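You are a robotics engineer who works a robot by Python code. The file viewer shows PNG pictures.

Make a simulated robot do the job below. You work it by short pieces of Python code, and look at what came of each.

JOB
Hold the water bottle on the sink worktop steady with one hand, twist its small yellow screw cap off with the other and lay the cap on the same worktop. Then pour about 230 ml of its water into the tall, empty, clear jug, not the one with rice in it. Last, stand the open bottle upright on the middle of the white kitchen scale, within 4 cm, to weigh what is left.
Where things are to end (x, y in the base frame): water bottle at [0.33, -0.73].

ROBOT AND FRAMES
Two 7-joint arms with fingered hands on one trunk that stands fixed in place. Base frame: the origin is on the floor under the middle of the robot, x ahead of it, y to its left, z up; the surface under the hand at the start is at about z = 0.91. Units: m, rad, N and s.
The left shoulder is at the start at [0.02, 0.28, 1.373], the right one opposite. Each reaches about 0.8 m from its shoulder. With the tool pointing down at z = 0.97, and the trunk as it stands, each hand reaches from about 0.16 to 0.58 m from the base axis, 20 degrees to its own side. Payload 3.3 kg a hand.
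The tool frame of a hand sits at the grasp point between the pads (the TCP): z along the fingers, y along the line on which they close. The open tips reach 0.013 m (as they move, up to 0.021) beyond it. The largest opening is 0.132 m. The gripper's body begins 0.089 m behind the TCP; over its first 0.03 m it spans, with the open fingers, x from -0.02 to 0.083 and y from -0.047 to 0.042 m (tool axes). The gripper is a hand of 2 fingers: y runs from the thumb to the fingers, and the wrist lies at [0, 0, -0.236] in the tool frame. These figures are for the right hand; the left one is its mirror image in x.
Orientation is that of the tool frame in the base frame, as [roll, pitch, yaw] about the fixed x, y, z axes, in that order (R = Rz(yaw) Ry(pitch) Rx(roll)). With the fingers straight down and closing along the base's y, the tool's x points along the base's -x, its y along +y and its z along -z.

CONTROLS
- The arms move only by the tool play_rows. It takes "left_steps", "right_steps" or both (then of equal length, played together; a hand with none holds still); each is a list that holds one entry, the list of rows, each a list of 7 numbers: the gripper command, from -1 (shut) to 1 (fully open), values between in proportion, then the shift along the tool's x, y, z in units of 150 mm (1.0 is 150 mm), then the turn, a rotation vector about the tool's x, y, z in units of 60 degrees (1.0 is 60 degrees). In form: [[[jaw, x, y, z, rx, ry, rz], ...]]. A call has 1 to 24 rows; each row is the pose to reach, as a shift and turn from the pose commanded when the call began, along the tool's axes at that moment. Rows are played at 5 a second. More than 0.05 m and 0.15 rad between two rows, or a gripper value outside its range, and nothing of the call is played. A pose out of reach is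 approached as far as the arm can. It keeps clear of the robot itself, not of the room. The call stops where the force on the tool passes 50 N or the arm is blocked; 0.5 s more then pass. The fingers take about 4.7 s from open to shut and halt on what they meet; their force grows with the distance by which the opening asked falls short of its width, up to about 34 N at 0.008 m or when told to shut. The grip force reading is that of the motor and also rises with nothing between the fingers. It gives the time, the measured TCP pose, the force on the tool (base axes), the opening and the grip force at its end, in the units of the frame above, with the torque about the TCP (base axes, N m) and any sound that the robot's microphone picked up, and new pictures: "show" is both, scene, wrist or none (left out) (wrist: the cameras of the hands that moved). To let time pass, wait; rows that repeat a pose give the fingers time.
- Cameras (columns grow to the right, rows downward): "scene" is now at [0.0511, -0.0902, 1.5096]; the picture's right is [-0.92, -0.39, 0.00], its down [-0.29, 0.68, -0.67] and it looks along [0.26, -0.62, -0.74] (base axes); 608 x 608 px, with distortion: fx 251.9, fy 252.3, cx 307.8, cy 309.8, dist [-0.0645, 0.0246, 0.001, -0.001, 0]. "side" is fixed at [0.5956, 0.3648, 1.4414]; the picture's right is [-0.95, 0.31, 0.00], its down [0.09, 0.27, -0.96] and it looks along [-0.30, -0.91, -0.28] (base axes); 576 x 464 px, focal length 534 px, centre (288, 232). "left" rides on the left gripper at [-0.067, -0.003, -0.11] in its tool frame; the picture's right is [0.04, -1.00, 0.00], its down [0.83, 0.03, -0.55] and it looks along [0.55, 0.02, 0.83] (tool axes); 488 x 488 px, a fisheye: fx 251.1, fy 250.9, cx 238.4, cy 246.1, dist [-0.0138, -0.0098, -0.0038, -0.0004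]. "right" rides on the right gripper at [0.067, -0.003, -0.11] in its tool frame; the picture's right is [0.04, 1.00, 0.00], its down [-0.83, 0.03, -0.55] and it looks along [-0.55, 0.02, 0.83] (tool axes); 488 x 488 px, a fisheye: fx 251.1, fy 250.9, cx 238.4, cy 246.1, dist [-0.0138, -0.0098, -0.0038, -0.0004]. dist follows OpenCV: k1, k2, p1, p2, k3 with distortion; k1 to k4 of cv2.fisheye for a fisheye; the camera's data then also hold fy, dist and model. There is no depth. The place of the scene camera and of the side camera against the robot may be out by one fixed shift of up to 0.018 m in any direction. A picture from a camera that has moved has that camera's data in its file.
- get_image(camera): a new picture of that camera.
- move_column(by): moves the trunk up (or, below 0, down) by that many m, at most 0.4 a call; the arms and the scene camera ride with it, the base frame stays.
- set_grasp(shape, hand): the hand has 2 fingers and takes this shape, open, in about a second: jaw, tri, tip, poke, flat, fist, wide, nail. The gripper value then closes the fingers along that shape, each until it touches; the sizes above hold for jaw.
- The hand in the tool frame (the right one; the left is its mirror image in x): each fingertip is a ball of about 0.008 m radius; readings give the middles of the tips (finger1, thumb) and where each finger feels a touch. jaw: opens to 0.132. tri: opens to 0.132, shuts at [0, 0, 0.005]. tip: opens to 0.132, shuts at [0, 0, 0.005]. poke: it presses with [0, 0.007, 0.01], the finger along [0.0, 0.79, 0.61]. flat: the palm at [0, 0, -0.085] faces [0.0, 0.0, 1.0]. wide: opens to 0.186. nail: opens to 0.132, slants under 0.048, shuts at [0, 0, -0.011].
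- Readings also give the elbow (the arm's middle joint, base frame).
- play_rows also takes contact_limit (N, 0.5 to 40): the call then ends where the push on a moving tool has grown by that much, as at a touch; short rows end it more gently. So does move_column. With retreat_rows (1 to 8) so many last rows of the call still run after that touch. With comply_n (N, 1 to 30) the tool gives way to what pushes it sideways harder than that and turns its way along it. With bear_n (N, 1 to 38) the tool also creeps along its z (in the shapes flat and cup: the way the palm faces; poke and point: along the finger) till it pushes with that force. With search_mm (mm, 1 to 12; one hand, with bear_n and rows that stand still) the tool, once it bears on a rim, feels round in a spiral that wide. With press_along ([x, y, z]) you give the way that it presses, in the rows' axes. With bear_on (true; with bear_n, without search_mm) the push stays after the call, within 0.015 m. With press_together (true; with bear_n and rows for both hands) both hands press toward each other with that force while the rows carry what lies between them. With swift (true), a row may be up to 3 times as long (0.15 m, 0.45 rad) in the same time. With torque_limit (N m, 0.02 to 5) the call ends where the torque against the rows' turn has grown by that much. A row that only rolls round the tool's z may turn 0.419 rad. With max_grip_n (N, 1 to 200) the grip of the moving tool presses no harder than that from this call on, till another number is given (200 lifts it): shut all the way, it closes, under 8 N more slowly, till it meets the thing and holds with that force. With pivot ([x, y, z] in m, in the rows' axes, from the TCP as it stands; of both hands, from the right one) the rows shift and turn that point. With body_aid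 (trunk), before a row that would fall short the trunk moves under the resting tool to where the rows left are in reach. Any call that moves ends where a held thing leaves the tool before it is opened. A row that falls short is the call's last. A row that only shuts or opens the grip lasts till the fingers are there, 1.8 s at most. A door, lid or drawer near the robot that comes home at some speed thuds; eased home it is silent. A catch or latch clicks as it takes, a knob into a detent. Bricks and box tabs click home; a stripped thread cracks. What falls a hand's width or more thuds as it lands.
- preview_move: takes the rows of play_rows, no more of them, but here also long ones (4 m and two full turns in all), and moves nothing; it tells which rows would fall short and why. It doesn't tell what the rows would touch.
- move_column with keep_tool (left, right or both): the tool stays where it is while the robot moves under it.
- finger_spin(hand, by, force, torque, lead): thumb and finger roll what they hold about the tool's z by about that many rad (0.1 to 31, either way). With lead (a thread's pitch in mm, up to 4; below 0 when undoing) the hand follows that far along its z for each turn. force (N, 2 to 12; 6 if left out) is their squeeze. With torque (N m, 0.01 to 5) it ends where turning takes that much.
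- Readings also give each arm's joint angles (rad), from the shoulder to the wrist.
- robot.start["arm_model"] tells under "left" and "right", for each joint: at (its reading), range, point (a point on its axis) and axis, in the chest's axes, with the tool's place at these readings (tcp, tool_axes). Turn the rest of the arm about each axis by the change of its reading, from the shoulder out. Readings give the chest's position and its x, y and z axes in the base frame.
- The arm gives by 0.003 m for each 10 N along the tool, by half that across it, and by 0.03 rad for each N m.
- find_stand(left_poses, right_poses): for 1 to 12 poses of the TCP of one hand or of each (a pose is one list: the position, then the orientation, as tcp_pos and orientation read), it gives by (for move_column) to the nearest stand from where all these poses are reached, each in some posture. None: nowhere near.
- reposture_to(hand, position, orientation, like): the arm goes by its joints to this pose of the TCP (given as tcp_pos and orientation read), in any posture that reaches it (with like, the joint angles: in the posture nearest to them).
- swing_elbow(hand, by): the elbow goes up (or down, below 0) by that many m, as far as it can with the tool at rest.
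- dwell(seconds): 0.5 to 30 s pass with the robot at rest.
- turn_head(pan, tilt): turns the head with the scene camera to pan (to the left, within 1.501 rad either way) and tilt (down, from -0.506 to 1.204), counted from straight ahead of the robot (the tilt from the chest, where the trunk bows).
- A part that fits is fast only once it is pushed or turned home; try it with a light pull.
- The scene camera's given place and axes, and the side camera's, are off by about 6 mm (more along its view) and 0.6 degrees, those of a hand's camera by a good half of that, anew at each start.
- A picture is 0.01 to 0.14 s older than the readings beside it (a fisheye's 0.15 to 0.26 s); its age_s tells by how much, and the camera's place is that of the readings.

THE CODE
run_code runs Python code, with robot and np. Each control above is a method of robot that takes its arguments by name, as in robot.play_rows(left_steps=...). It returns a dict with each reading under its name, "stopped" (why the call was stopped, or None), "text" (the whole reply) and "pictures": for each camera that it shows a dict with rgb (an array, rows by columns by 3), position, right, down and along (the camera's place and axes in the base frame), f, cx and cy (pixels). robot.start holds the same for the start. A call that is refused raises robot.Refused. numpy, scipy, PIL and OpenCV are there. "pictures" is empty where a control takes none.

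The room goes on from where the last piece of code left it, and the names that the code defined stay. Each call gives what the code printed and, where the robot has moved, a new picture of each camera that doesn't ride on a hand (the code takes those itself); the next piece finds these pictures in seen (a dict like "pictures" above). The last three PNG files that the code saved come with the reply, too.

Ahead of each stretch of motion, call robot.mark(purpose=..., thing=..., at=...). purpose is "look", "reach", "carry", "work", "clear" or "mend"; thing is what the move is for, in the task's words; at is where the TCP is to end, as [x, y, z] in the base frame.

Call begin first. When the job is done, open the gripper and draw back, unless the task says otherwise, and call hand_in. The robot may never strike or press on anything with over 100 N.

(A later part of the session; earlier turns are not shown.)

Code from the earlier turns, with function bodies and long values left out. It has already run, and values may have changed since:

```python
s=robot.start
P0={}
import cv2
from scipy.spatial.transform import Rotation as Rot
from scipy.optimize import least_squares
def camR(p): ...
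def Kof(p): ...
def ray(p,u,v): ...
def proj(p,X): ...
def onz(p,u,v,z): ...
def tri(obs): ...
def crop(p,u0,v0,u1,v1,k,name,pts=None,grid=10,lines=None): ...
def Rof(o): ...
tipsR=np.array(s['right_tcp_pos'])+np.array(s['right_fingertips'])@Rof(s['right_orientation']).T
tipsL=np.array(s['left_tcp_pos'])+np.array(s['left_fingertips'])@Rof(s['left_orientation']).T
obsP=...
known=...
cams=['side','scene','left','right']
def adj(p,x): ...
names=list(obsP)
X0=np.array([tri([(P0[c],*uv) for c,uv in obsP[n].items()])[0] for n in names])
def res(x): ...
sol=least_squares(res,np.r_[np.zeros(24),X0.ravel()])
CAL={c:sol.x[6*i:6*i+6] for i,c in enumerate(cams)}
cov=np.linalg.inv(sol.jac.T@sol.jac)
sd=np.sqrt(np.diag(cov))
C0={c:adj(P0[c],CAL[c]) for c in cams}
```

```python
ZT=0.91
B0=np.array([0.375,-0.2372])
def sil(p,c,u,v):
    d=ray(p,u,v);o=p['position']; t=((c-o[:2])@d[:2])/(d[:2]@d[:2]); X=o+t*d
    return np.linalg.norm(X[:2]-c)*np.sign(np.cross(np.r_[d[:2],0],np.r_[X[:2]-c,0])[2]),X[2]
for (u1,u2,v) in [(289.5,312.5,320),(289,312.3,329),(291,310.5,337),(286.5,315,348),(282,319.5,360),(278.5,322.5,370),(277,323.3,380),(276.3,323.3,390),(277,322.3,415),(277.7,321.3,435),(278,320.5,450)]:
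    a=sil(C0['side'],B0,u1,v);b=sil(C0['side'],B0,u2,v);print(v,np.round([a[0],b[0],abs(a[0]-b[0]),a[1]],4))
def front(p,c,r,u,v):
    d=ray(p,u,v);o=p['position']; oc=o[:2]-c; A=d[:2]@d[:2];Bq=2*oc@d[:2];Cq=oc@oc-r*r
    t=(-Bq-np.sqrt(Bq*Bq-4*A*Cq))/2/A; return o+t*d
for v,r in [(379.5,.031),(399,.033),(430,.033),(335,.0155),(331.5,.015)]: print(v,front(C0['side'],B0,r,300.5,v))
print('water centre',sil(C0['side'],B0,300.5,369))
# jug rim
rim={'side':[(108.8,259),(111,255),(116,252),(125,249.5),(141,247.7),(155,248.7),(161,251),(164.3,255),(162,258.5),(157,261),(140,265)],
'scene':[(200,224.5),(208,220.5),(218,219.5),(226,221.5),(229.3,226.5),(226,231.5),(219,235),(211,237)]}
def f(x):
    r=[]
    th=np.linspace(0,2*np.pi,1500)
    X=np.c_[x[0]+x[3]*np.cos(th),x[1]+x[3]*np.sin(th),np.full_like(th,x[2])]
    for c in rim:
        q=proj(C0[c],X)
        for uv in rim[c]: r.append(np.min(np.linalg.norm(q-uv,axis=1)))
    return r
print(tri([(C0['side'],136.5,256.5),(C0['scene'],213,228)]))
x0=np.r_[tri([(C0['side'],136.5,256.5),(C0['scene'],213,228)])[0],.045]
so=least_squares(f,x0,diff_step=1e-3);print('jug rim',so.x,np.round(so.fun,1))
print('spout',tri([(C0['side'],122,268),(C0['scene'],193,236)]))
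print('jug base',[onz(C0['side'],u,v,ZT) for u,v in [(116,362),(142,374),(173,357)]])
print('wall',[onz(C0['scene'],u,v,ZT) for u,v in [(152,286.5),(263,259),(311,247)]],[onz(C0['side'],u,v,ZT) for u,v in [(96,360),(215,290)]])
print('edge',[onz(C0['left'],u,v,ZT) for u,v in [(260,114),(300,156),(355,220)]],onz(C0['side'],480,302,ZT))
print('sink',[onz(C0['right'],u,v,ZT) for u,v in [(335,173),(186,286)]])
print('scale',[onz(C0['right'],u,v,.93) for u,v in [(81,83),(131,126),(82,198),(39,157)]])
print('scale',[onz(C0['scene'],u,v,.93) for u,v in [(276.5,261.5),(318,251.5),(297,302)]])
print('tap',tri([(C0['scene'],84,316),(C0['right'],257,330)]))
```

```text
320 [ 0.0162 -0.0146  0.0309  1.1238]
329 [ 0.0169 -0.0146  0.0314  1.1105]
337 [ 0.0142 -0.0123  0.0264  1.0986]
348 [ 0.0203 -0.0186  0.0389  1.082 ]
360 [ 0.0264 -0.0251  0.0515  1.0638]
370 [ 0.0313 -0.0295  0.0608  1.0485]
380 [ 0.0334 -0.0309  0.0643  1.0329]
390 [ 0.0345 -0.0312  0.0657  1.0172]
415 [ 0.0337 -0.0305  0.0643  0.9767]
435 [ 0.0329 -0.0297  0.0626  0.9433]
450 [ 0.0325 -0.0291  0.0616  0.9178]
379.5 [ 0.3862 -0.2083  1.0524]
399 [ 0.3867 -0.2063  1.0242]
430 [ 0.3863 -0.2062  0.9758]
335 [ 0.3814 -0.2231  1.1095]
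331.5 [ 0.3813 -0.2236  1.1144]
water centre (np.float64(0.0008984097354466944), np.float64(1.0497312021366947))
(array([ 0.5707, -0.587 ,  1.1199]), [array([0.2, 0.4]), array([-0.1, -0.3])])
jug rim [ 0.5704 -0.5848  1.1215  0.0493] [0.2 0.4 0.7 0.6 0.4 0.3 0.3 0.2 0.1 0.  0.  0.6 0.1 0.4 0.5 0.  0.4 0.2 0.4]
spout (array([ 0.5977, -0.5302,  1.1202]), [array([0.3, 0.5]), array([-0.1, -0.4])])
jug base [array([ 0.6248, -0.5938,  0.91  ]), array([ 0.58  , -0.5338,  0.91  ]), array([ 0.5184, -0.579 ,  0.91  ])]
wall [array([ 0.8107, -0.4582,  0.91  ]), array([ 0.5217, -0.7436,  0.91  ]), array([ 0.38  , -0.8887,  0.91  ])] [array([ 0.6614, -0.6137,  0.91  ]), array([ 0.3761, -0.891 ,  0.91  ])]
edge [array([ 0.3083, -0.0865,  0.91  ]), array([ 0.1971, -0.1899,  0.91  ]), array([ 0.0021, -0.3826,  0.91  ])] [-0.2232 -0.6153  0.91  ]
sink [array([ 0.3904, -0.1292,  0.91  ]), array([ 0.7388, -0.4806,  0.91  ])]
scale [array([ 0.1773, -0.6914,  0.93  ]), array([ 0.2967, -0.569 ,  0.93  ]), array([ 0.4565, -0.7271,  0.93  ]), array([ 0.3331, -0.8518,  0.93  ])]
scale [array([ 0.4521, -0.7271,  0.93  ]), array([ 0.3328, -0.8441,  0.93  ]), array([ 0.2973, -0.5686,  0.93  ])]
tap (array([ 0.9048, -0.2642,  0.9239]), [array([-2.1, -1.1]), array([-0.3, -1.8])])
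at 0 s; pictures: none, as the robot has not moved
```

```python
AM=s['arm_model']
CH_p=np.array(s['chest position']); CH_R=np.array(s['chest axes']).T
def fk(h,q,full=False):
    m=AM[h]; R=np.eye(3); t=np.zeros(3); pts=[]
    for i in range(7):
        a=np.array(m['axis'][i]);a/=np.linalg.norm(a); p=np.array(m['point'][i])
        pts.append(CH_p+CH_R@(R@p+t))
        Ri=cv2.Rodrigues(a*(q[i]-m['at'][i]))[0]
        t=R@(p-Ri@p)+t; R=R@Ri
    P=CH_p+CH_R@(R@np.array(m['tcp'])+t); RR=CH_R@R@np.array(m['tool_axes']).T
    return (P,RR,np.array(pts)) if full else (P,RR)
for h in ['left','right']:
    print(fk(h,s[h+'_joint angles'],True)); print('zero',fk(h,np.zeros(7),True))
def ik(h,P,R,q0,w=0.002,elb=None):
    rg=np.array(AM[h]['range']); q0=np.clip(q0,rg[:,0]+1e-3,rg[:,1]-1e-3)
    def f(q):
        p,r,pts=fk(h,q,True)
        e=np.r_[p-P,0.3*cv2.Rodrigues(r@R.T)[0].ravel(),w*(q-q0)]
        return e
    so=least_squares(f,q0,bounds=(rg[:,0],rg[:,1]),max_nfev=60)
    return so.x,np.linalg.norm(so.fun[:6])
def side_R(az,pitch,xup):
    az,pitch=np.radians([az,pitch])
    z=np.array([np.cos(az)*np.cos(pitch),np.sin(az)*np.cos(pitch),-np.sin(pitch)])
    up=np.array([0,0,1.])-z*z[2]; up/=np.linalg.norm(up)
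    x=up*xup; return np.stack([x,np.cross(z,x),z],1)
def down_R(azx):
    a=np.radians(azx); x=np.array([np.cos(a),np.sin(a),0]); z=np.array([0,0,-1.]); return np.stack([x,np.cross(z,x),z],1)
def fam(h,P,R,n=12):
    rg=np.array(AM[h]['range']); rs=np.random.RandomState(0); out=[]
    for i in range(n):
        q,e=ik(h,np.array(P),R,rs.uniform(rg[:,0],rg[:,1]))
        if e<2e-3: out.append(q)
    for q in sorted(out,key=lambda q:fk(h,q,True)[2][3][2]): print(np.round(q,2),np.round(fk(h,q,True)[2][3],2),round(np.min(np.r_[q-rg[:,0],rg[:,1]-q]),2))
print('L hold');fam('left',[.375,-.237,1.0],side_R(-65,20,-1))
print('R cap');fam('right',[.375,-.237,1.125],down_R(180))
print('R grasp up');fam('right',[.385,-.237,1.0],side_R(10,20,1))
print('R place up');fam('right',[.33,-.73,1.02],side_R(-60,20,1))
```

```text
(array([ 0.28  , -0.0261,  1.442 ]), array([[-1.    ,  0.    ,  0.0029],
       [ 0.    ,  1.    , -0.0003],
       [-0.0029, -0.0003, -1.    ]]), array([[ 0.021 ,  0.2141,  1.3719],
       [ 0.021 ,  0.2802,  1.3718],
       [ 0.0421,  0.2555,  1.4529],
       [ 0.1084,  0.1781,  1.6317],
       [ 0.2355,  0.0293,  1.6735],
       [ 0.2794, -0.0261,  1.6784],
       [ 0.2795, -0.0261,  1.6234]]))
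zero (array([0.0193, 0.2801, 0.5754]), array([[-0.0004,  1.    , -0.0018],
       [ 1.    ,  0.0004, -0.0001],
       [-0.0001, -0.0018, -1.    ]]), array([[0.021 , 0.2141, 1.3719],
       [0.021 , 0.2802, 1.372 ],
       [0.0208, 0.2801, 1.2846],
       [0.0486, 0.2801, 1.0807],
       [0.0199, 0.2801, 0.8827],
       [0.0197, 0.2801, 0.8119],
       [0.0197, 0.2801, 0.7569]]))
(array([ 0.3197, -0.3437,  1.3173]), array([[-1.    , -0.0014,  0.001 ],
       [-0.0014,  1.    , -0.002 ],
       [-0.001 , -0.002 , -1.    ]]), array([[ 0.0212, -0.2142,  1.3718],
       [ 0.0212, -0.2803,  1.3718],
       [ 0.0413, -0.3283,  1.442 ],
       [ 0.1125, -0.4265,  1.6083],
       [ 0.2746, -0.3098,  1.5971],
       [ 0.3194, -0.3432,  1.5537],
       [ 0.3195, -0.3433,  1.4987]]))
zero (array([ 0.0198, -0.2804,  0.5754]), array([[-0.0003,  1.    , -0.0016],
       [ 1.    ,  0.0003, -0.0001],
       [-0.0001, -0.0016, -1.    ]]), array([[ 0.0212, -0.2142,  1.3718],
       [ 0.0212, -0.2803,  1.3718],
       [ 0.0211, -0.2803,  1.2845],
       [ 0.049 , -0.2804,  1.0806],
       [ 0.0204, -0.2804,  0.8826],
       [ 0.0202, -0.2804,  0.8118],
       [ 0.0202, -0.2804,  0.7568]]))
L hold
[ 0.34 -0.26 -0.89  1.13 -0.26 -0.3   1.67] [0.13 0.18 1.12] 0.14
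[ 0.36 -0.25 -0.93  1.13 -0.24 -0.29  1.72] [0.13 0.19 1.12] 0.15
[ 0.2  -0.4  -0.57  1.11 -0.38 -0.38  1.33] [0.1  0.15 1.12] 0.0
[ 0.2  -0.4  -0.57  1.11 -0.38 -0.38  1.33] [0.1  0.15 1.12] 0.0
[ 0.2  -0.4  -0.57  1.11 -0.38 -0.38  1.33] [0.1  0.15 1.12] 0.0
[ 0.2  -0.4  -0.57  1.11 -0.38 -0.38  1.33] [0.1  0.15 1.12] 0.0
[ 0.75 -0.14 -1.62  1.14  0.1  -0.25  2.42] [0.21 0.21 1.16] 0.27
[ 1.19 -0.34 -2.45  1.1   0.44 -0.44 -3.  ] [0.26 0.17 1.25] 0.0
[ 1.19 -0.34 -2.45  1.1   0.44 -0.44 -3.  ] [0.26 0.17 1.25] 0.0
R cap
[ 1.87  0.56 -1.77  1.86 -1.47  0.23  1.28] [ 0.27 -0.41  1.44] 0.0
R grasp up
[-0.45 -0.36  0.41  2.1  -0.65 -0.4   1.45] [-0.08 -0.19  1.11] 0.04
[-0.43 -0.4   0.47  2.1  -0.72 -0.41  1.44] [-0.07 -0.18  1.11] 0.0
[ 0.26  0.84 -1.57  2.07  1.16 -0.5   2.01] [ 0.08 -0.48  1.16] 0.3
[ 1.2   0.4  -2.42  2.05 -1.37 -2.01 -1.08] [ 0.27 -0.38  1.25] 0.0
[ 1.2   0.4  -2.42  2.05 -1.37 -2.01 -1.08] [ 0.27 -0.38  1.25] 0.0
[ 1.2   0.4  -2.43  2.05 -1.37 -2.01 -1.08] [ 0.27 -0.38  1.25] 0.0
R place up
[ 0.42 -0.1   1.35  1.64 -0.12 -0.5   1.13] [ 0.14 -0.28  1.11] 0.3
[ 0.64 -0.12  1.64  1.64 -0.28 -0.53  0.9 ] [ 0.19 -0.27  1.14] 0.28
[ 0.72 -0.11  1.75  1.63 -0.34 -0.55  0.81] [ 0.21 -0.27  1.15] 0.29
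[ 1.3   0.22  2.55  1.6  -0.71 -0.81  0.05] [ 0.29 -0.36  1.27] 0.01
[ 0.12  1.37 -1.12  1.6   0.67 -1.1  -2.96] [ 0.04 -0.56  1.29] 0.04
[ 0.18  1.38 -1.18  1.6   0.66 -1.1  -2.94] [ 0.05 -0.56  1.29] 0.07
[ 0.53  1.4  -1.59  1.61  0.61 -1.13 -2.8 ] [ 0.06 -0.56  1.31] 0.2
[ 1.39  1.35 -2.57  1.63  0.4  -1.19 -2.44] [ 0.09 -0.56  1.33] 0.0
at 0 s; pictures: none, as the robot has not moved
```

```python
def axes0(h):
    m=AM[h];R=np.eye(3);out=[]
    for i in range(7):
        a=np.array(m['axis'][i]);a/=np.linalg.norm(a);out.append(CH_R@R@a);R=R@cv2.Rodrigues(a*(0-m['at'][i]))[0]
    return np.round(out)
AX={h:axes0(h) for h in AM};print(AX)
RT0=np.array([[0,1,0],[1,0,0],[0,0,-1.]])
def rv(a,t): return cv2.Rodrigues(np.array(a,float)*t)[0]
U0=np.array([0.028,0,-0.2912]);F0=np.array([-0.0288,0,-0.2688])
def wrap(a): return (a+np.pi)%(2*np.pi)-np.pi
def aik(h,P,R,sw,dz=0):
    S=np.array([.021,.2802 if h=='left' else -.2803,1.372+dz]);ax=AX[h]
    W=np.array(P)-0.2364*R[:,2]; v=W-S; L=np.linalg.norm(v)
    a,b=np.linalg.norm(U0),np.linalg.norm(F0); c=(L*L-a*a-b*b)/2/a/b
    if abs(c)>1: return []
    off=np.arccos(U0@F0/a/b); q4=np.arccos(c)+off
    R4=rv(ax[3],q4); v0=U0+R4@F0
    def fr(v,e):
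        v=v/np.linalg.norm(v); e=e-v*(e@v); e/=np.linalg.norm(e); return np.stack([v,e,np.cross(v,e)],1)
    sg=1 if h=='left' else -1
    e=rv(v/L,sg*sw)@np.array([0,0,-1.])   # swivel 0: elbow down, + outward
    Rs=fr(v,e)@fr(v0,U0).T
    e1=Rot.from_matrix(Rs).as_euler('YXZ'); Rw=(Rs@R4).T@R@RT0.T
    k=int(np.argmax(abs(ax[5]))); e2=Rot.from_matrix(Rw).as_euler('Z'+'XY'[k]+'Z')
    out=[]
    for s1 in [e1,np.array([e1[0]+np.pi,np.pi-e1[1],e1[2]+np.pi])]:
        for s2 in [e2,np.array([e2[0]+np.pi,-e2[1],e2[2]+np.pi])]:
            q=wrap(np.r_[s1,0,s2]*ax.sum(1)); q[3]=q4; out.append((q,S+Rs@U0))
    return out
def marg(h,q):
    rg=np.array(AM[h]['range']);return np.min(np.r_[q-rg[:,0],rg[:,1]-q])
def show(h,P,R,dz=0,step=15):
    for sw in range(-60,200,step):
        for q,E in aik(h,P,R,np.radians(sw),dz):
            if marg(h,q)>0: print(' ',sw,np.round(q,2),np.round(E,2),round(marg(h,q),2))
print('L start');show('left',s['left_tcp_pos'],Rof(s['left_orientation']))
print('L hold');show('left',[.375,-.237,1.0],side_R(-65,20,-1))
print('L hold camdown');show('left',[.375,-.237,1.0],side_R(-65,20,1))
print('R start');show('right',s['right_tcp_pos'],Rof(s['right_orientation']))
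print('R cap');show('right',[.375,-.237,1.125],down_R(180))
print('R capdown');show('right',[.40,-.39,.925],down_R(180))
print('R grasp up');show('right',[.385,-.237,1.0],side_R(10,20,1))
print('R place up');show('right',[.33,-.73,1.02],side_R(-60,20,1))
```

```text
{'left': array([[ 0., -1.,  0.],
       [ 1.,  0., -0.],
       [ 0.,  0.,  1.],
       [ 0., -1.,  0.],
       [ 1.,  0., -0.],
       [ 0., -1.,  0.],
       [ 0.,  0.,  1.]]), 'right': array([[ 0., -1.,  0.],
       [-1., -0.,  0.],
       [-0., -0., -1.],
       [ 0., -1.,  0.],
       [-1., -0.,  0.],
       [ 0., -1.,  0.],
       [-0., -0., -1.]])}
L start
  105 [ 2.26 -0.16 -1.29  1.09 -1.    1.98 -0.1 ] [0.24 0.21 1.56] 0.03
  120 [ 2.39 -0.14 -1.49  1.09 -0.81  1.87 -0.19] [0.21 0.21 1.58] 0.14
  135 [ 2.52 -0.14 -1.7   1.09 -0.61  1.78 -0.3 ] [0.19 0.21 1.6 ] 0.23
  150 [ 2.65 -0.17 -1.91  1.09 -0.41  1.71 -0.43] [0.16 0.2  1.62] 0.23
  165 [ 2.76 -0.23 -2.12  1.09 -0.21  1.66 -0.56] [0.14 0.19 1.63] 0.18
  180 [ 2.87 -0.3  -2.31  1.09 -0.    1.65 -0.7 ] [0.11 0.17 1.63] 0.09
  195 [ 2.96 -0.4  -2.51  1.09  0.21  1.66 -0.84] [0.09 0.15 1.63] 0.0
L hold
  0 [ 0.27 -0.31 -0.84  1.14  0.63 -0.41  0.89] [0.11 0.17 1.12] 0.09
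  15 [ 0.38 -0.23 -1.03  1.14  0.53 -0.33  1.23] [0.14 0.19 1.12] 0.17
  30 [ 0.51 -0.17 -1.23  1.14  0.3  -0.27  1.7 ] [0.17 0.2  1.13] 0.23
  45 [ 0.64 -0.14 -1.44  1.14 -0.04 -0.25  2.27] [0.19 0.21 1.15] 0.26
  60 [ 0.78 -0.14 -1.64  1.14 -0.37 -0.28  2.84] [0.22 0.21 1.17] 0.17
  90 [ 1.04 -0.21 -2.05  1.14 -0.64 -0.43 -2.69] [0.26 0.2  1.22] 0.19
  105 [ 1.16 -0.28 -2.24  1.14 -0.65 -0.52 -2.44] [0.26 0.18 1.25] 0.12
  120 [ 1.26 -0.38 -2.43  1.14 -0.62 -0.61 -2.22] [0.27 0.16 1.27] 0.02
L hold camdown
  0 [ 0.27 -0.31 -0.84  1.14  0.63 -0.41 -2.25] [0.11 0.17 1.12] 0.09
  15 [ 0.38 -0.23 -1.03  1.14  0.53 -0.33 -1.91] [0.14 0.19 1.12] 0.17
  30 [ 0.51 -0.17 -1.23  1.14  0.3  -0.27 -1.45] [0.17 0.2  1.13] 0.23
  45 [ 0.64 -0.14 -1.44  1.14 -0.04 -0.25 -0.87] [0.19 0.21 1.15] 0.26
  60 [ 0.78 -0.14 -1.64  1.14 -0.37 -0.28 -0.31] [0.22 0.21 1.17] 0.26
  75 [ 0.91 -0.16 -1.85  1.14 -0.56 -0.34  0.13] [0.24 0.21 1.19] 0.24
  90 [ 1.04 -0.21 -2.05  1.14 -0.64 -0.43  0.45] [0.26 0.2  1.22] 0.19
  105 [ 1.16 -0.28 -2.24  1.14 -0.65 -0.52  0.7 ] [0.26 0.18 1.25] 0.12
  120 [ 1.26 -0.38 -2.43  1.14 -0.62 -0.61  0.93] [0.27 0.16 1.27] 0.02
R start
  90 [ 2.31  1.11 -1.82  1.97 -1.1   1.83  2.46] [ 0.14 -0.53  1.47] 0.18
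  90 [-0.83  2.04  1.33  1.97 -1.1   1.83  2.46] [ 0.14 -0.53  1.47] 0.18
  105 [ 2.69  1.01 -2.3   1.97 -0.98  1.63  2.34] [ 0.11 -0.52  1.52] 0.26
  105 [-0.45  2.14  0.84  1.97 -0.98  1.63  2.34] [ 0.11 -0.52  1.52] 0.37
  120 [-0.23  2.3   0.51  1.97 -0.85  1.45  2.21] [ 0.09 -0.49  1.57] 0.27
  135 [-0.12  2.49  0.28  1.97 -0.68  1.3   2.04] [ 0.08 -0.45  1.6 ] 0.07
R cap
  60 [ 1.01  0.67 -0.89  1.97  1.26 -2.   -0.49] [ 0.24 -0.44  1.26] 0.01
  75 [ 1.25  0.77 -1.21  1.97  1.41 -1.78 -0.43] [ 0.24 -0.47  1.31] 0.06
  105 [ 1.84  0.77 -1.94  1.97 -1.46  1.33  2.72] [ 0.24 -0.46  1.42] 0.0
  120 [ 2.08  0.66 -2.26  1.97 -1.31  1.11  2.68] [ 0.24 -0.44  1.47] 0.15
  120 [-1.06  2.48  0.88  1.97 -1.31  1.11  2.68] [ 0.24 -0.44  1.47] 0.09
  135 [ 2.25  0.51 -2.51  1.97 -1.13  0.9   2.59] [ 0.24 -0.41  1.52] 0.05
R capdown
  -45 [ 0.63 -0.33  0.9   1.51 -0.68 -1.68 -2.38] [ 0.2  -0.21  1.15] 0.07
  -30 [ 0.5  -0.21  0.67  1.51 -0.47 -1.78 -2.22] [ 0.18 -0.24  1.13] 0.19
  -15 [ 0.41 -0.06  0.46  1.51 -0.24 -1.85 -2.04] [ 0.16 -0.27  1.11] 0.16
  0 [ 0.35  0.1   0.26  1.51  0.   -1.87 -1.85] [ 0.15 -0.32  1.11] 0.14
  15 [ 0.32  0.27  0.07  1.51  0.24 -1.85 -1.66] [ 0.14 -0.36  1.11] 0.16
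  30 [ 0.32  0.44 -0.13  1.51  0.47 -1.78 -1.48] [ 0.13 -0.4   1.13] 0.22
  45 [ 0.37  0.61 -0.35  1.51  0.68 -1.68 -1.32] [ 0.13 -0.44  1.15] 0.32
  60 [ 0.47  0.76 -0.61  1.51  0.87 -1.55 -1.19] [ 0.14 -0.47  1.18] 0.45
  75 [ 0.65  0.88 -0.94  1.51  1.04 -1.4  -1.08] [ 0.16 -0.49  1.22] 0.42
  90 [ 0.91  0.96 -1.34  1.51  1.21 -1.23 -1.  ] [ 0.17 -0.5   1.26] 0.26
  105 [ 1.21  0.96 -1.78  1.51  1.37 -1.05 -0.94] [ 0.2 -0.5  1.3] 0.1
  135 [ 1.65  0.77 -2.52  1.51 -1.4   0.68  2.21] [ 0.24 -0.47  1.37] 0.04
R grasp up
  -15 [-0.52 -0.2   0.12  2.11  0.68 -0.51  0.71] [-0.1  -0.22  1.11] 0.2
  0 [-0.53  0.02 -0.03  2.11  0.36 -0.39  1.18] [-0.1  -0.28  1.11] 0.4
  15 [-0.51  0.23 -0.17  2.11 -0.14 -0.36  1.84] [-0.09 -0.34  1.11] 0.4
  30 [-0.45  0.45 -0.34  2.11 -0.56 -0.44  2.42] [-0.07 -0.4   1.12] 0.4
  45 [-0.34  0.65 -0.54  2.11 -0.77 -0.59  2.79] [-0.04 -0.44  1.14] 0.21
  90 [ 0.51  0.98 -1.62  2.11 -0.86 -1.12 -2.85] [ 0.11 -0.51  1.21] 0.15
  105 [ 0.87  0.92 -2.06  2.11 -0.8  -1.29 -2.68] [ 0.16 -0.5   1.24] 0.32
  120 [ 1.13  0.78 -2.41  2.11 -0.72 -1.46 -2.51] [ 0.21 -0.47  1.26] 0.16
R place up
  -60 [ 0.75 -0.12  1.71  1.65  0.41 -0.62  0.29] [ 0.22 -0.27  1.16] 0.28
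  -45 [ 0.57 -0.13  1.5   1.65  0.29 -0.55  0.63] [ 0.18 -0.27  1.13] 0.28
  -30 [ 0.38 -0.09  1.29  1.65  0.12 -0.51  1.02] [ 0.14 -0.28  1.1 ] 0.31
  -15 [ 0.21 -0.03  1.1   1.65 -0.07 -0.5   1.43] [ 0.09 -0.3   1.09] 0.38
  0 [ 0.06  0.07  0.91  1.65 -0.25 -0.53  1.83] [ 0.05 -0.32  1.08] 0.47
  15 [-0.08  0.2   0.75  1.65 -0.38 -0.59  2.19] [ 0.02 -0.36  1.09] 0.6
  30 [-0.2   0.34  0.59  1.65 -0.45 -0.67  2.49] [-0.01 -0.39  1.1 ] 0.51
  45 [-0.3   0.5   0.45  1.65 -0.49 -0.77  2.76] [-0.03 -0.43  1.13] 0.24
  90 [-0.46  1.04 -0.01  1.65 -0.4  -1.03 -2.84] [-0.02 -0.53  1.23] 0.16
  105 [-0.41  1.22 -0.24  1.65 -0.33 -1.1  -2.63] [ 0.   -0.55  1.26] 0.38
  120 [-0.08  1.39 -0.75  1.65 -0.25 -1.16 -2.42] [ 0.04 -0.56  1.3 ] 0.59
  135 [ 1.07  1.42 -2.07  1.65 -0.16 -1.2  -2.21] [ 0.07 -0.56  1.33] 0.5
at 0 s; pictures: none, as the robot has not moved
```

```python
PT0={h:fk(h,np.zeros(7),True) for h in AM}
def fk2(h,q,dz=0):
    P0_,R0_,pts=PT0[h]; ax=AX[h]; R=np.eye(3);t=np.array([0,0,dz],float);A=[];Pp=[]
    for i in range(7):
        Pp.append(R@pts[i]+t);A.append(R@ax[i]); Ri=rv(ax[i],q[i]); t=R@(pts[i]-Ri@pts[i])+t;R=R@Ri
    P=R@P0_+t;A=np.array(A);Pp=np.array(Pp)
    return P,R@RT0,Pp,np.r_[np.cross(A,P-Pp).T,A.T]
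RG={h:np.array(AM[h]['range']) for h in AM}
def ik2(h,P,R,q,dz=0,it=60,center=0.0):
    q=np.array(q,float);rg=RG[h]
    for i in range(it):
        p,r,pts,J=fk2(h,q,dz); e=np.r_[P-p,.3*cv2.Rodrigues(R@r.T)[0].ravel()]; J=J.copy();J[3:]*=.3
        if np.linalg.norm(e)<1e-5 and (center==0 or i>3): break
        Ji=J.T@np.linalg.inv(J@J.T+1e-5*np.eye(6)); dq=Ji@e
        if center and i<3:
            g=1/(q-rg[:,0]+.05)**2-1/(rg[:,1]-q+.05)**2; dq+=np.clip((np.eye(7)-Ji@J)@g*center,-.03,.03)
        dq*=min(1,.4/(abs(dq).max()+1e-12)); q=np.clip(q+dq,rg[:,0],rg[:,1])
    return q,np.linalg.norm(e)
def show(h,P,R,dz=0,n=50):
    rs=np.random.RandomState(1);out=[];rg=RG[h]
    for i in range(n):
        q,e=ik2(h,np.array(P),R,rs.uniform(rg[:,0],rg[:,1]),dz)
        if e<1e-3 and all(np.abs(q-o).max()>.3 for o in out): out.append(q)
    for q in sorted(out,key=lambda q:q[0]): print(' ',np.round(q,2),np.round(fk2(h,q,dz)[2][3],2),round(marg(h,q),2))
print('L start');show('left',s['left_tcp_pos'],Rof(s['left_orientation']))
print('L hold');show('left',[.375,-.237,1.0],side_R(-65,20,-1))
print('R start');show('right',s['right_tcp_pos'],Rof(s['right_orientation']))
print('R cap');show('right',[.375,-.237,1.125],down_R(180))
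print('R cap +.1');show('right',[.375,-.237,1.125],down_R(180),.1)
print('R capdown');show('right',[.40,-.39,.925],down_R(180))
print('R grasp up');show('right',[.385,-.237,1.0],side_R(10,20,1))
print('L cap');show('left',[.375,-.237,1.125],down_R(180))
print('L cap2');show('left',[.30,-.16,1.125],down_R(180))
print('L capdown');show('left',[.25,-.17,.925],down_R(180))
```

```text
L start
  [ 2.52 -0.3  -2.11  0.78  1.09  2.01  0.49] [0.19 0.17 1.58] 0.0
  [ 2.9  -0.4  -2.29  1.01 -0.62  1.7  -1.27] [0.1  0.15 1.62] 0.0
L hold
  [ 0.29 -0.31 -0.78  1.12 -0.3  -0.32  1.56] [0.12 0.17 1.12] 0.1
  [ 0.44 -0.2  -1.08  1.14 -0.17 -0.27  1.87] [0.15 0.2  1.12] 0.2
  [ 0.79 -0.14 -1.7   1.14  0.14 -0.26  2.5 ] [0.22 0.21 1.17] 0.26
  [ 1.06 -0.24 -2.19  1.12  0.36 -0.36  3.  ] [0.26 0.19 1.22] 0.0
  [ 1.24 -0.39 -2.57  1.1   0.47 -0.49 -2.87] [0.26 0.15 1.26] 0.0
R start
  [-0.27  2.57  0.6   1.89 -1.27  0.92  0.93] [ 0.11 -0.43  1.61] 0.0
  [ 2.77  0.65 -2.35  1.86 -1.47  0.85  0.88] [ 0.13 -0.44  1.59] 0.0
  [ 2.92 -0.22  2.57  1.95  0.62  1.03  1.58] [ 0.11 -0.23  1.65] 0.0
R cap
  [ 1.87  0.56 -1.77  1.86 -1.47  0.23  1.29] [ 0.27 -0.41  1.44] 0.0
  [ 2.07  0.51 -2.07  1.9  -1.2   0.33  1.34] [ 0.26 -0.4   1.49] 0.26
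  [ 2.28  0.36 -2.45  1.94 -0.81  0.43  1.45] [ 0.25 -0.37  1.54] 0.12
R cap +.1
  [ 1.51  0.56 -1.66  1.76 -1.47 -0.07  1.2 ] [ 0.28 -0.41  1.45] 0.0
  [ 1.79  0.49 -2.1   1.82 -1.11  0.09  1.3 ] [ 0.29 -0.4   1.52] 0.35
  [ 1.99  0.34 -2.46  1.86 -0.77  0.19  1.41] [ 0.29 -0.36  1.57] 0.11
R capdown
  [ 0.35  0.14  0.15  1.5   0.26 -1.88 -2.01] [ 0.14 -0.33  1.11] 0.13
  [ 0.4   0.03  0.49  1.48 -0.54 -1.89 -1.52] [ 0.16 -0.3   1.11] 0.12
  [ 0.98  0.77 -1.1   1.23 -1.47 -0.4   0.34] [ 0.22 -0.46  1.26] 0.0
  [ 1.18 -0.27  1.48  1.25  1.43 -0.35  2.21] [ 0.29 -0.23  1.26] 0.04
  [ 1.31  0.8  -1.75  1.34 -1.18 -0.09  0.54] [ 0.24 -0.47  1.31] 0.29
  [ 1.39 -0.25  1.89  1.34  1.17 -0.09  2.04] [ 0.3  -0.23  1.31] 0.15
  [ 1.64  0.68 -2.42  1.44 -0.77  0.15  0.8 ] [ 0.26 -0.45  1.37] 0.15
  [ 1.7  -0.03  2.57  1.47  0.59  0.21  1.66] [ 0.31 -0.29  1.39] 0.0
R grasp up
  [-0.5   0.26 -0.22  2.11  0.1  -0.36  1.69] [-0.09 -0.35  1.11] 0.4
  [-0.43 -0.4   0.47  2.1  -0.72 -0.41  1.44] [-0.07 -0.18  1.11] 0.0
  [-0.41  0.5  -0.51  2.11  0.41 -0.37  1.79] [-0.06 -0.41  1.12] 0.4
  [-0.24  0.69 -0.83  2.1   0.7  -0.41  1.88] [-0.02 -0.45  1.14] 0.42
  [ 0.08  0.82 -1.31  2.08  1.01 -0.47  1.97] [ 0.05 -0.48  1.16] 0.43
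  [ 0.61  0.78 -2.08  2.04  1.47 -0.59  2.08] [ 0.14 -0.47  1.18] 0.0
  [ 1.28  0.33 -2.57  2.07 -1.18 -1.97 -1.12] [ 0.28 -0.36  1.27] 0.0
  [ 2.8   2.55  2.5   2.11  0.54 -0.38  1.83] [-0.04 -0.43  1.13] 0.01
L cap
L cap2
L capdown
at 0 s; pictures: none, as the robot has not moved
```

```python
from scipy.spatial.transform import Slerp
ST={'r':s}
def upd(r,pr=True):
    ST['r']={**ST['r'],**{k:v for k,v in r.items() if k!='pictures'}}
    if pr: print(r['text'])
    return r
def pose(h): return np.array(ST['r'][h+'_tcp_pos'],float),Rof(ST['r'][h+'_orientation'])
def rows(h,path,base=None):
    P,R=base or pose(h)
    return [[[float(g)]+list(map(float,R.T@(np.array(p)-P)/.15))+list(map(float,Rot.from_matrix(R.T@r).as_rotvec()/(np.pi/3))) for g,p,r in path]]
def ease(n,a=.25):
    t=(np.arange(n*20)+.5)/(n*20); v=np.minimum(1,np.minimum(t,1-t)/a); c=np.cumsum(v); return (c/c[-1])[19::20]
def bez(pts,t):
    pts=[np.array(p,float) for p in pts]
    while len(pts)>1: pts=[(1-t)*a+t*b for a,b in zip(pts,pts[1:])]
    return pts[0]
def slerp(R0,R1,t): return R0@Rot.from_rotvec(Rot.from_matrix(R0.T@R1).as_rotvec()*t).as_matrix()
def sm(t,a=0,b=1):
    x=np.clip((t-a)/(b-a),0,1);return x*x*(3-2*x)
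def lin(t,a=0,b=1): return float(np.clip((t-a)/(b-a),0,1))
def chk(h,path,base=None):
    P,R=base or pose(h);m=[0,0]
    for g,p,r in path:
        m=[max(m[0],np.linalg.norm(p-P)),max(m[1],Rot.from_matrix(R.T@r).magnitude())];P,R=p,r
    print(h,len(path),'max step',np.round(m,4))
def simq(h,path,q=None,every=2):
    q=np.array(ST['r'][h+'_joint angles']) if q is None else q; dz=ST['r']['chest position'][2]-CH_p[2]
    for i,(g,p,r) in enumerate(path):
        q,e=ik2(h,p,r,q,dz,center=0.01)
        if i%every==0 or i==len(path)-1: print(i,np.round(p,3),np.round(q,2),np.round(fk2(h,q,dz)[2][3],2),round(e,4),round(marg(h,q),2))
    return q
def eul(R): return [float(a) for a in Rot.from_matrix(R).as_euler('xyz')]
RL=side_R(-65,20,-1); GL=np.array([.3755,-.2375,.99])
P,R=pose('left'); preL=GL-0.10*RL[:,2]
pathL=[(1,bez([P,[.37,-.03,1.36],preL-0.08*RL[:,2]+[0.03,0,.04],preL],t),slerp(R,RL,lin(t,0,.92))) for t in ease(22)]
chk('left',pathL);simq('left',pathL)
print(robot.preview_move(left_steps=rows('left',pathL))['text'])
P,R=pose('right')
pathR=[(1,bez([P,[.375,-.237,1.25],[.375,-.237,1.125]],t),R) for t in ease(12)]
print(robot.preview_move(right_steps=rows('right',pathR))['text'])
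q0=np.array(s['right_joint angles']);q1,e=ik2('right',np.array([.375,-.237,1.19]),down_R(180),[2.07,.51,-2.07,1.9,-1.2,.33,1.34])
for t in np.linspace(0,1,9):
    p,r,pts,J=fk2('right',q0+(q1-q0)*t);print(np.round(p,3),np.round(r[:,2],2),np.round(pts[3],2))
print(q1)
```

```text
left 22 max step [0.0321 0.1066]
0 [ 0.285 -0.03   1.441] [ 2.87 -0.29 -2.33  1.1   0.13  1.63 -0.6 ] [0.11 0.18 1.63] 0.0 0.1
2 [ 0.295 -0.03   1.428] [ 2.9  -0.28 -2.39  1.19  0.25  1.51 -0.58] [0.11 0.18 1.63] 0.0 0.07
4 [ 0.312 -0.033  1.398] [ 2.97 -0.25 -2.4   1.42  0.13  1.23 -0.81] [0.09 0.19 1.64] 0.0013 0.0
6 [ 0.329 -0.04   1.348] [ 2.94 -0.17 -2.27  1.7  -0.16  0.82 -1.11] [0.1  0.21 1.65] 0.0 0.03
8 [ 0.338 -0.051  1.29 ] [ 2.76 -0.09 -2.12  1.95 -0.37  0.35 -1.29] [0.14 0.23 1.63] 0.0 0.2
10 [ 0.341 -0.066  1.228] [ 2.49 -0.08 -2.05  2.11 -0.51 -0.15 -1.45] [0.21 0.23 1.59] 0.0 0.32
12 [ 0.341 -0.083  1.166] [ 2.14 -0.08 -2.07  2.17 -0.53 -0.61 -1.74] [0.27 0.23 1.52] 0.0 0.33
14 [ 0.339 -0.103  1.11 ] [ 1.71  0.04 -2.17  2.09 -0.13 -0.88 -2.52] [0.31 0.27 1.4 ] 0.0 0.39
16 [ 0.337 -0.125  1.062] [ 1.58 -0.14 -2.57  1.88  0.66 -0.81 -3.  ] [0.31 0.23 1.35] 0.0191 0.0
18 [ 0.336 -0.142  1.036] [ 1.46 -0.19 -2.57  1.7   0.82 -0.71 -3.  ] [0.3  0.21 1.32] 0.0921 0.0
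20 [ 0.336 -0.151  1.025] [ 1.42 -0.21 -2.57  1.64  0.79 -0.7  -3.  ] [0.3 0.2 1.3] 0.0839 0.0
21 [ 0.336 -0.152  1.024] [ 1.41 -0.21 -2.57  1.63  0.79 -0.7  -3.  ] [0.3 0.2 1.3] 0.0827 0.0
left hand would fall short: row 18, 19, 20, 21, 22 (row 18: joint 3, 7 at its end (1 is at the shoulder); short by 0.019 m and 0.105 rad; another posture of the arm reaches the last pose; with body_aid the robot looks for a place from which the rows are in reach)
left fingertips at the last pose, as now bent (base frame): [[0.403, -0.123, 1.023], [0.268, -0.186, 1.023]]
right hand would fall short: row 9, 10, 11, 12 (row 9: joint 2, 5 at its end (1 is at the shoulder); short by 0.009 m and 0.017 rad; another posture of the arm reaches the last pose; with body_aid the robot looks for a place from which the rows are in reach)
right fingertips at the last pose, as now bent (base frame): [[0.374, -0.163, 1.121], [0.374, -0.311, 1.121]]
[ 0.32  -0.345  1.318] [ 0. -0. -1.] [ 0.11 -0.43  1.61]
[ 0.304 -0.424  1.322] [ 0.16  0.16 -0.97] [ 0.04 -0.49  1.57]
[ 0.292 -0.454  1.285] [ 0.25  0.36 -0.9 ] [ 0.   -0.54  1.51]
[ 0.302 -0.427  1.236] [ 0.27  0.56 -0.79] [ 0.01 -0.57  1.43]
[ 0.324 -0.358  1.203] [ 0.18  0.7  -0.69] [ 0.06 -0.57  1.37]
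[ 0.339 -0.276  1.188] [ 0.02  0.74 -0.67] [ 0.13 -0.55  1.35]
[ 0.341 -0.215  1.181] [-0.12  0.63 -0.77] [ 0.2  -0.51  1.38]
[ 0.347 -0.199  1.175] [-0.14  0.37 -0.92] [ 0.24 -0.46  1.44]
[ 0.375 -0.237  1.19 ] [ 0.  0. -1.] [ 0.24 -0.4   1.52]
[ 2.2147  0.4998 -2.0266  1.8635 -1.292   0.4978  1.3042]
at 0 s; pictures: scene, side
```

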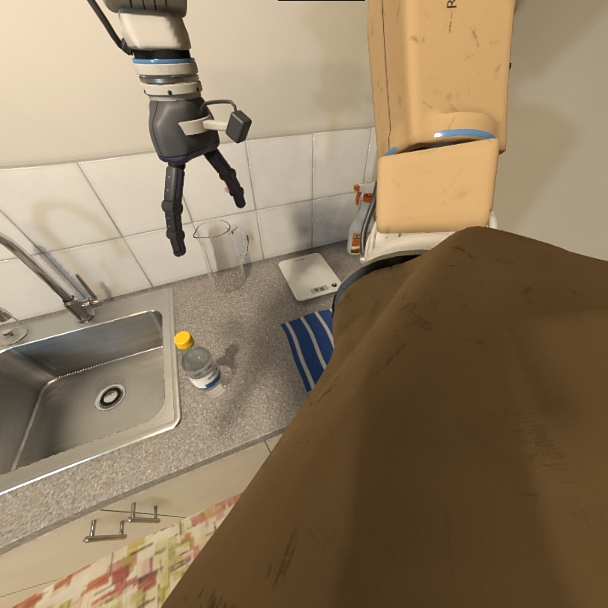

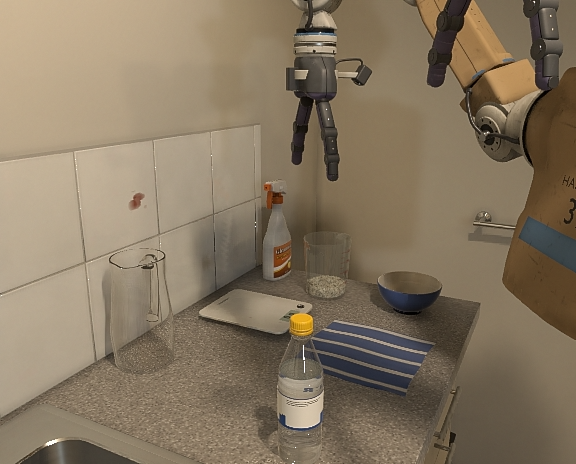

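```python
RL=side_R(-62,22,1); GL=np.array([.3755,-.2375,1.0])
P,R=pose('left'); preL=GL-0.10*RL[:,2]
pathL=[(1,bez([P,[.37,-.03,1.36],preL-0.08*RL[:,2]+[0.03,0,.04],preL],t),slerp(R,RL,lin(t,0,.97))) for t in ease(24,.2)]
chk('left',pathL);qL=simq('left',pathL)
print(robot.preview_move(left_steps=rows('left',pathL))['text'])
print(robot.preview_move(left_steps=rows('left',pathL[1:]+[(1,GL+.01*RL[:,2],RL)]))['text'])
q0=np.array(s['left_joint angles']);q1,e=ik2('left',preL,RL,[.44,-.1,-1.08,1.6,-.17,-.27,-1.3]);print(q1)
for t in np.linspace(0,1,9):
    p,r,pts,J=fk2('left',q0+(q1-q0)*t);print(np.round(p,3),np.round(r[:,2],2),np.round(pts[3],2))
for dz in [-.1,-.05,0,.05]:
    print(dz);show('right',[.375,-.237,1.125],down_R(180),dz)
```

```text
left 24 max step [0.0267 0.1213]
0 [ 0.285 -0.03   1.441] [ 2.86 -0.29 -2.33  1.09  0.12  1.64 -0.59] [0.12 0.18 1.63] 0.0 0.11
2 [ 0.295 -0.03   1.429] [ 2.81 -0.25 -2.34  1.14  0.16  1.58 -0.49] [0.13 0.19 1.63] 0.0 0.15
4 [ 0.312 -0.033  1.4  ] [ 2.75 -0.18 -2.31  1.26  0.02  1.41 -0.48] [0.15 0.21 1.63] 0.0 0.22
6 [ 0.326 -0.039  1.359] [ 2.63 -0.06 -2.21  1.43 -0.2   1.16 -0.47] [0.18 0.24 1.62] 0.0 0.34
8 [ 0.334 -0.049  1.311] [ 2.45  0.07 -2.08  1.6  -0.35  0.86 -0.41] [0.22 0.28 1.59] 0.0 0.47
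10 [ 0.338 -0.061  1.261] [ 2.25  0.17 -1.99  1.76 -0.41  0.54 -0.31] [0.26 0.31 1.55] 0.0 0.57
12 [ 0.338 -0.076  1.21 ] [ 2.03  0.24 -1.95  1.89 -0.41  0.21 -0.22] [0.29 0.32 1.49] 0.0 0.62
14 [ 0.337 -0.092  1.16 ] [ 1.78  0.27 -1.93  1.96 -0.35 -0.11 -0.19] [0.3  0.33 1.42] 0.0 0.55
16 [ 0.334 -0.11   1.114] [ 1.5   0.27 -1.91  1.97 -0.23 -0.39 -0.25] [0.31 0.33 1.34] 0.0 0.54
18 [ 0.332 -0.129  1.075] [ 1.21  0.25 -1.89  1.91 -0.01 -0.57 -0.41] [0.29 0.33 1.26] 0.0 0.61
20 [ 0.332 -0.146  1.049] [ 0.97  0.19 -1.86  1.81  0.23 -0.63 -0.58] [0.26 0.31 1.2 ] 0.0 0.6
22 [ 0.332 -0.155  1.039] [ 0.88  0.17 -1.82  1.75  0.27 -0.62 -0.65] [0.24 0.3  1.18] 0.0 0.57
23 [ 0.332 -0.156  1.037] [ 0.86  0.17 -1.8   1.74  0.26 -0.61 -0.67] [0.24 0.3  1.18] 0.0 0.57
every row is in reach
left fingertips at the last pose, as now bent (base frame): [[0.267, -0.192, 1.036], [0.399, -0.123, 1.036]]
every row is in reach
left fingertips at the last pose, as now bent (base frame): [[0.315, -0.283, 0.995], [0.446, -0.213, 0.995]]
[ 0.2832  0.0846 -1.0757  1.7474 -0.1594 -0.5975 -1.2218]
[ 0.28  -0.026  1.443] [ 0. -0. -1.] [0.11 0.18 1.63]
[ 0.278 -0.095  1.363] [-0.25 -0.25 -0.94] [0.19 0.19 1.6 ]
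[ 0.254 -0.159  1.315] [-0.46 -0.49 -0.74] [0.25 0.2  1.54]
[ 0.234 -0.212  1.298] [-0.54 -0.7  -0.46] [0.29 0.21 1.46]
[ 0.238 -0.247  1.295] [-0.46 -0.87 -0.17] [0.31 0.22 1.37]
[ 0.269 -0.262  1.282] [-0.24 -0.97  0.02] [0.3  0.24 1.28]
[ 0.313 -0.251  1.237] [ 0.05 -1.    0.05] [0.26 0.25 1.2 ]
[ 0.343 -0.216  1.152] [ 0.31 -0.95 -0.09] [0.2  0.27 1.14]
[ 0.332 -0.156  1.037] [ 0.44 -0.82 -0.37] [0.12 0.28 1.09]
-0.1
  [ 2.21  0.51 -1.89  1.79 -1.47  0.54  1.23] [ 0.24 -0.4   1.42] 0.0
  [ 2.52  0.35 -2.41  1.88 -0.9   0.72  1.39] [ 0.2  -0.36  1.49] 0.15
-0.05
  [ 2.04  0.54 -1.82  1.85 -1.47  0.39  1.28] [ 0.26 -0.41  1.44] 0.0
  [ 2.41  0.36 -2.43  1.93 -0.85  0.57  1.43] [ 0.22 -0.37  1.52] 0.14
0
  [ 1.87  0.56 -1.77  1.86 -1.47  0.23  1.29] [ 0.27 -0.41  1.44] 0.0
  [ 2.07  0.51 -2.07  1.9  -1.2   0.33  1.34] [ 0.26 -0.4   1.49] 0.26
  [ 2.28  0.36 -2.45  1.94 -0.81  0.43  1.45] [ 0.25 -0.37  1.54] 0.12
0.05
  [ 1.7   0.57 -1.72  1.83 -1.47  0.08  1.26] [ 0.28 -0.41  1.45] 0.0
  [ 1.9   0.52 -2.03  1.87 -1.21  0.18  1.32] [ 0.28 -0.4   1.49] 0.26
  [ 2.14  0.35 -2.46  1.92 -0.78  0.3   1.44] [ 0.27 -0.36  1.55] 0.11
at 0 s; pictures: scene, side
```

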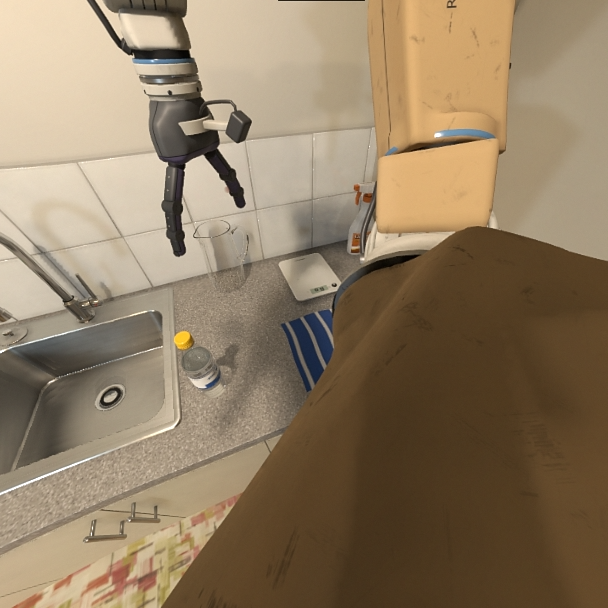

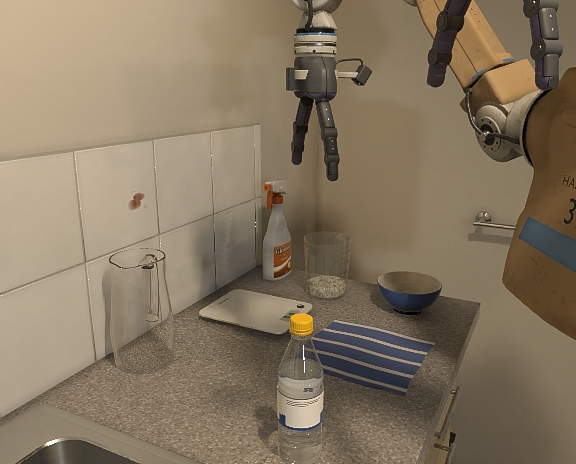

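```python
def G(w): return 2*w/.132-1
pathL=[(1+(G(.105)-1)*sm(i/23,.3,1),p,r) for i,(g,p,r) in enumerate(pathL)]
robot.mark(purpose='reach',thing='water bottle',at=[float(a) for a in GL])
r=upd(robot.play_rows(left_steps=rows('left',pathL)))
def pic(c):
    return adj(robot.get_image(camera=c)['pictures'][c],CAL[c])
def circ(c,r,z,n=60):
    th=np.linspace(0,2*np.pi,n,endpoint=False);return np.c_[c[0]+r*np.cos(th),c[1]+r*np.sin(th),np.full(n,z)]
def bot(c): return np.r_[circ(c,.0155,1.127),circ(c,.0155,1.1095),circ(c,.0327,1.024),circ(c,.0327,.976),circ(c,.031,.915),circ(c,.0305,1.05)]
pl=pic('left');crop(pl,0,0,488,488,2,'a.png',pts=proj(pl,bot(B0)),grid=20)
```

```text
time: 5.9
left_tcp_pos: [0.3302, -0.1541, 1.0381]
left_orientation: [-3.137, -1.186, -1.085]
left_force: [-0.1, 0.9, -0.2]
left_moment: [0.0, -0.05, -0.04]
left_gripper_width: 0.1031
left_grip_force: 0.0
left_shape: jaw
left_fingertips: [[-0.0004, 0.0604, 0.0048], [-0.0003, -0.0618, 0.0047]]
left_joint angles: [1.166, 0.051, -2.206, 1.754, 0.497, -0.696, -0.367]
left_elbow: [0.2838, 0.2695, 1.2406]
right_tcp_pos: [0.3212, -0.3452, 1.3172]
right_orientation: [3.137, -0.002, 3.141]
right_force: [-0.8, -0.3, -0.5]
right_moment: [-0.01, 0.0, -0.04]
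right_gripper_width: 0.1319
right_grip_force: 0.0
right_shape: jaw
right_fingertips: [[-0.0002, 0.0741, 0.0056], [0.0001, -0.0741, 0.0049]]
right_joint angles: [-0.272, 2.557, 0.628, 1.894, -1.293, 0.913, 0.929]
right_elbow: [0.113, -0.4284, 1.6088]
left joints allow a turn about the tool's z of: [2.967, -4.538]
trunk travel left (down, up): [-0.654, 0.107]
chest position: [0.0042, -0.0023, 1.3717]
chest axes: [[1.0, 0.0, -0.0047], [0.0, 1.0, 0.0013], [0.0047, -0.0013, 1.0]]
head pan, tilt: [-1.173, 0.836]
at 6 s; pictures: scene, side, a.png
```

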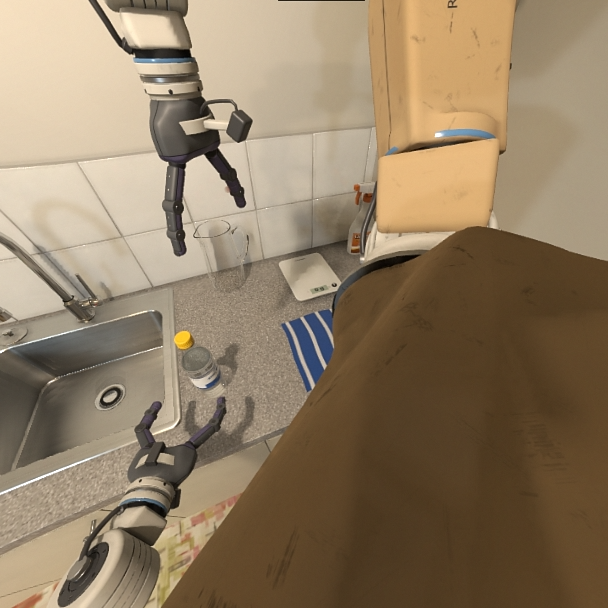

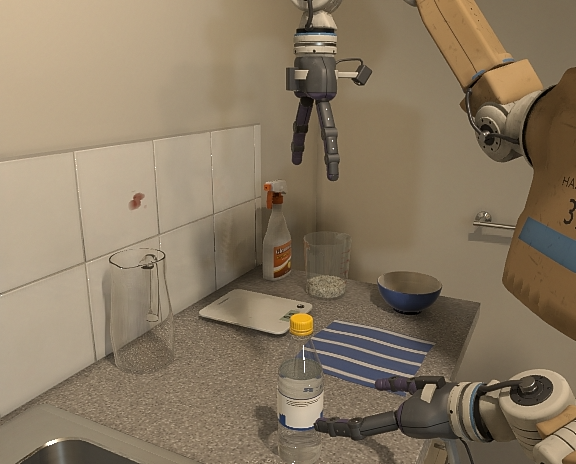

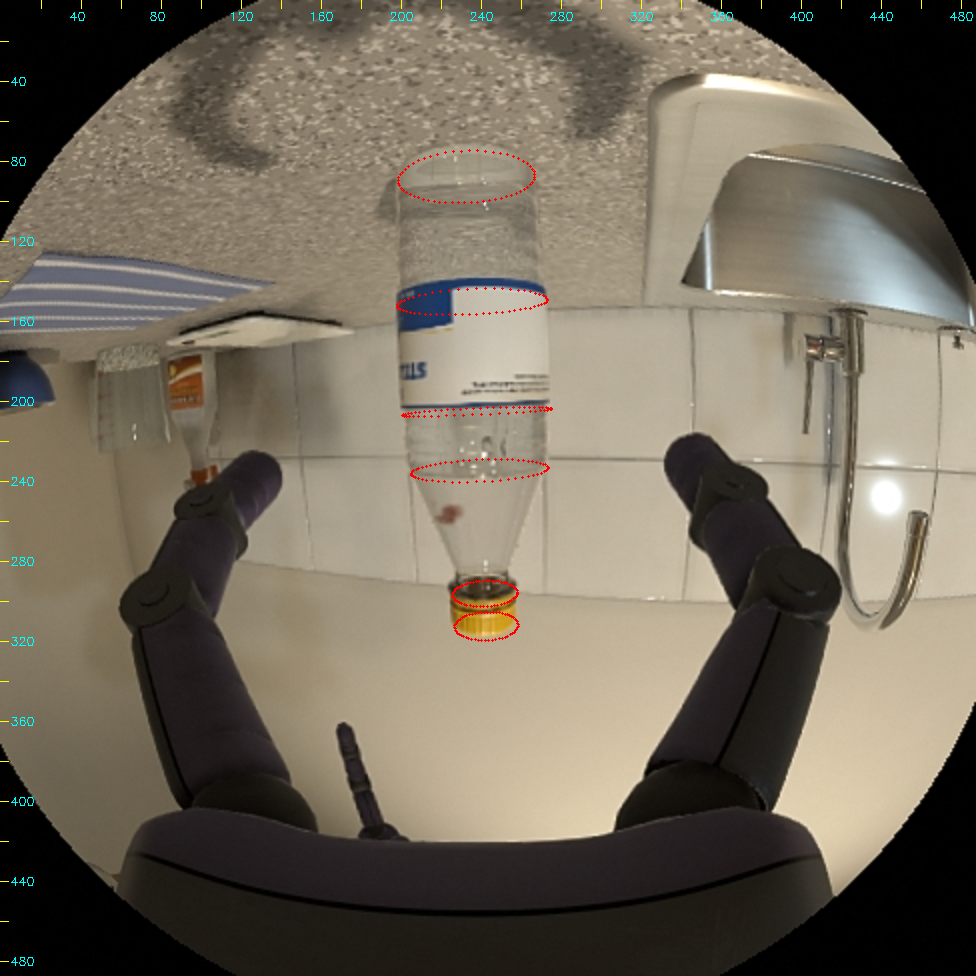

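```python
PL1=pl
crop(pl,190,190,290,330,8,'a.png')
crop(pl,185,60,285,210,7,'b.png')
ps=pic('scene');crop(ps,110,320,250,500,6,'c.png')
```

```text
at 6 s; pictures: a.png, b.png, c.png
```

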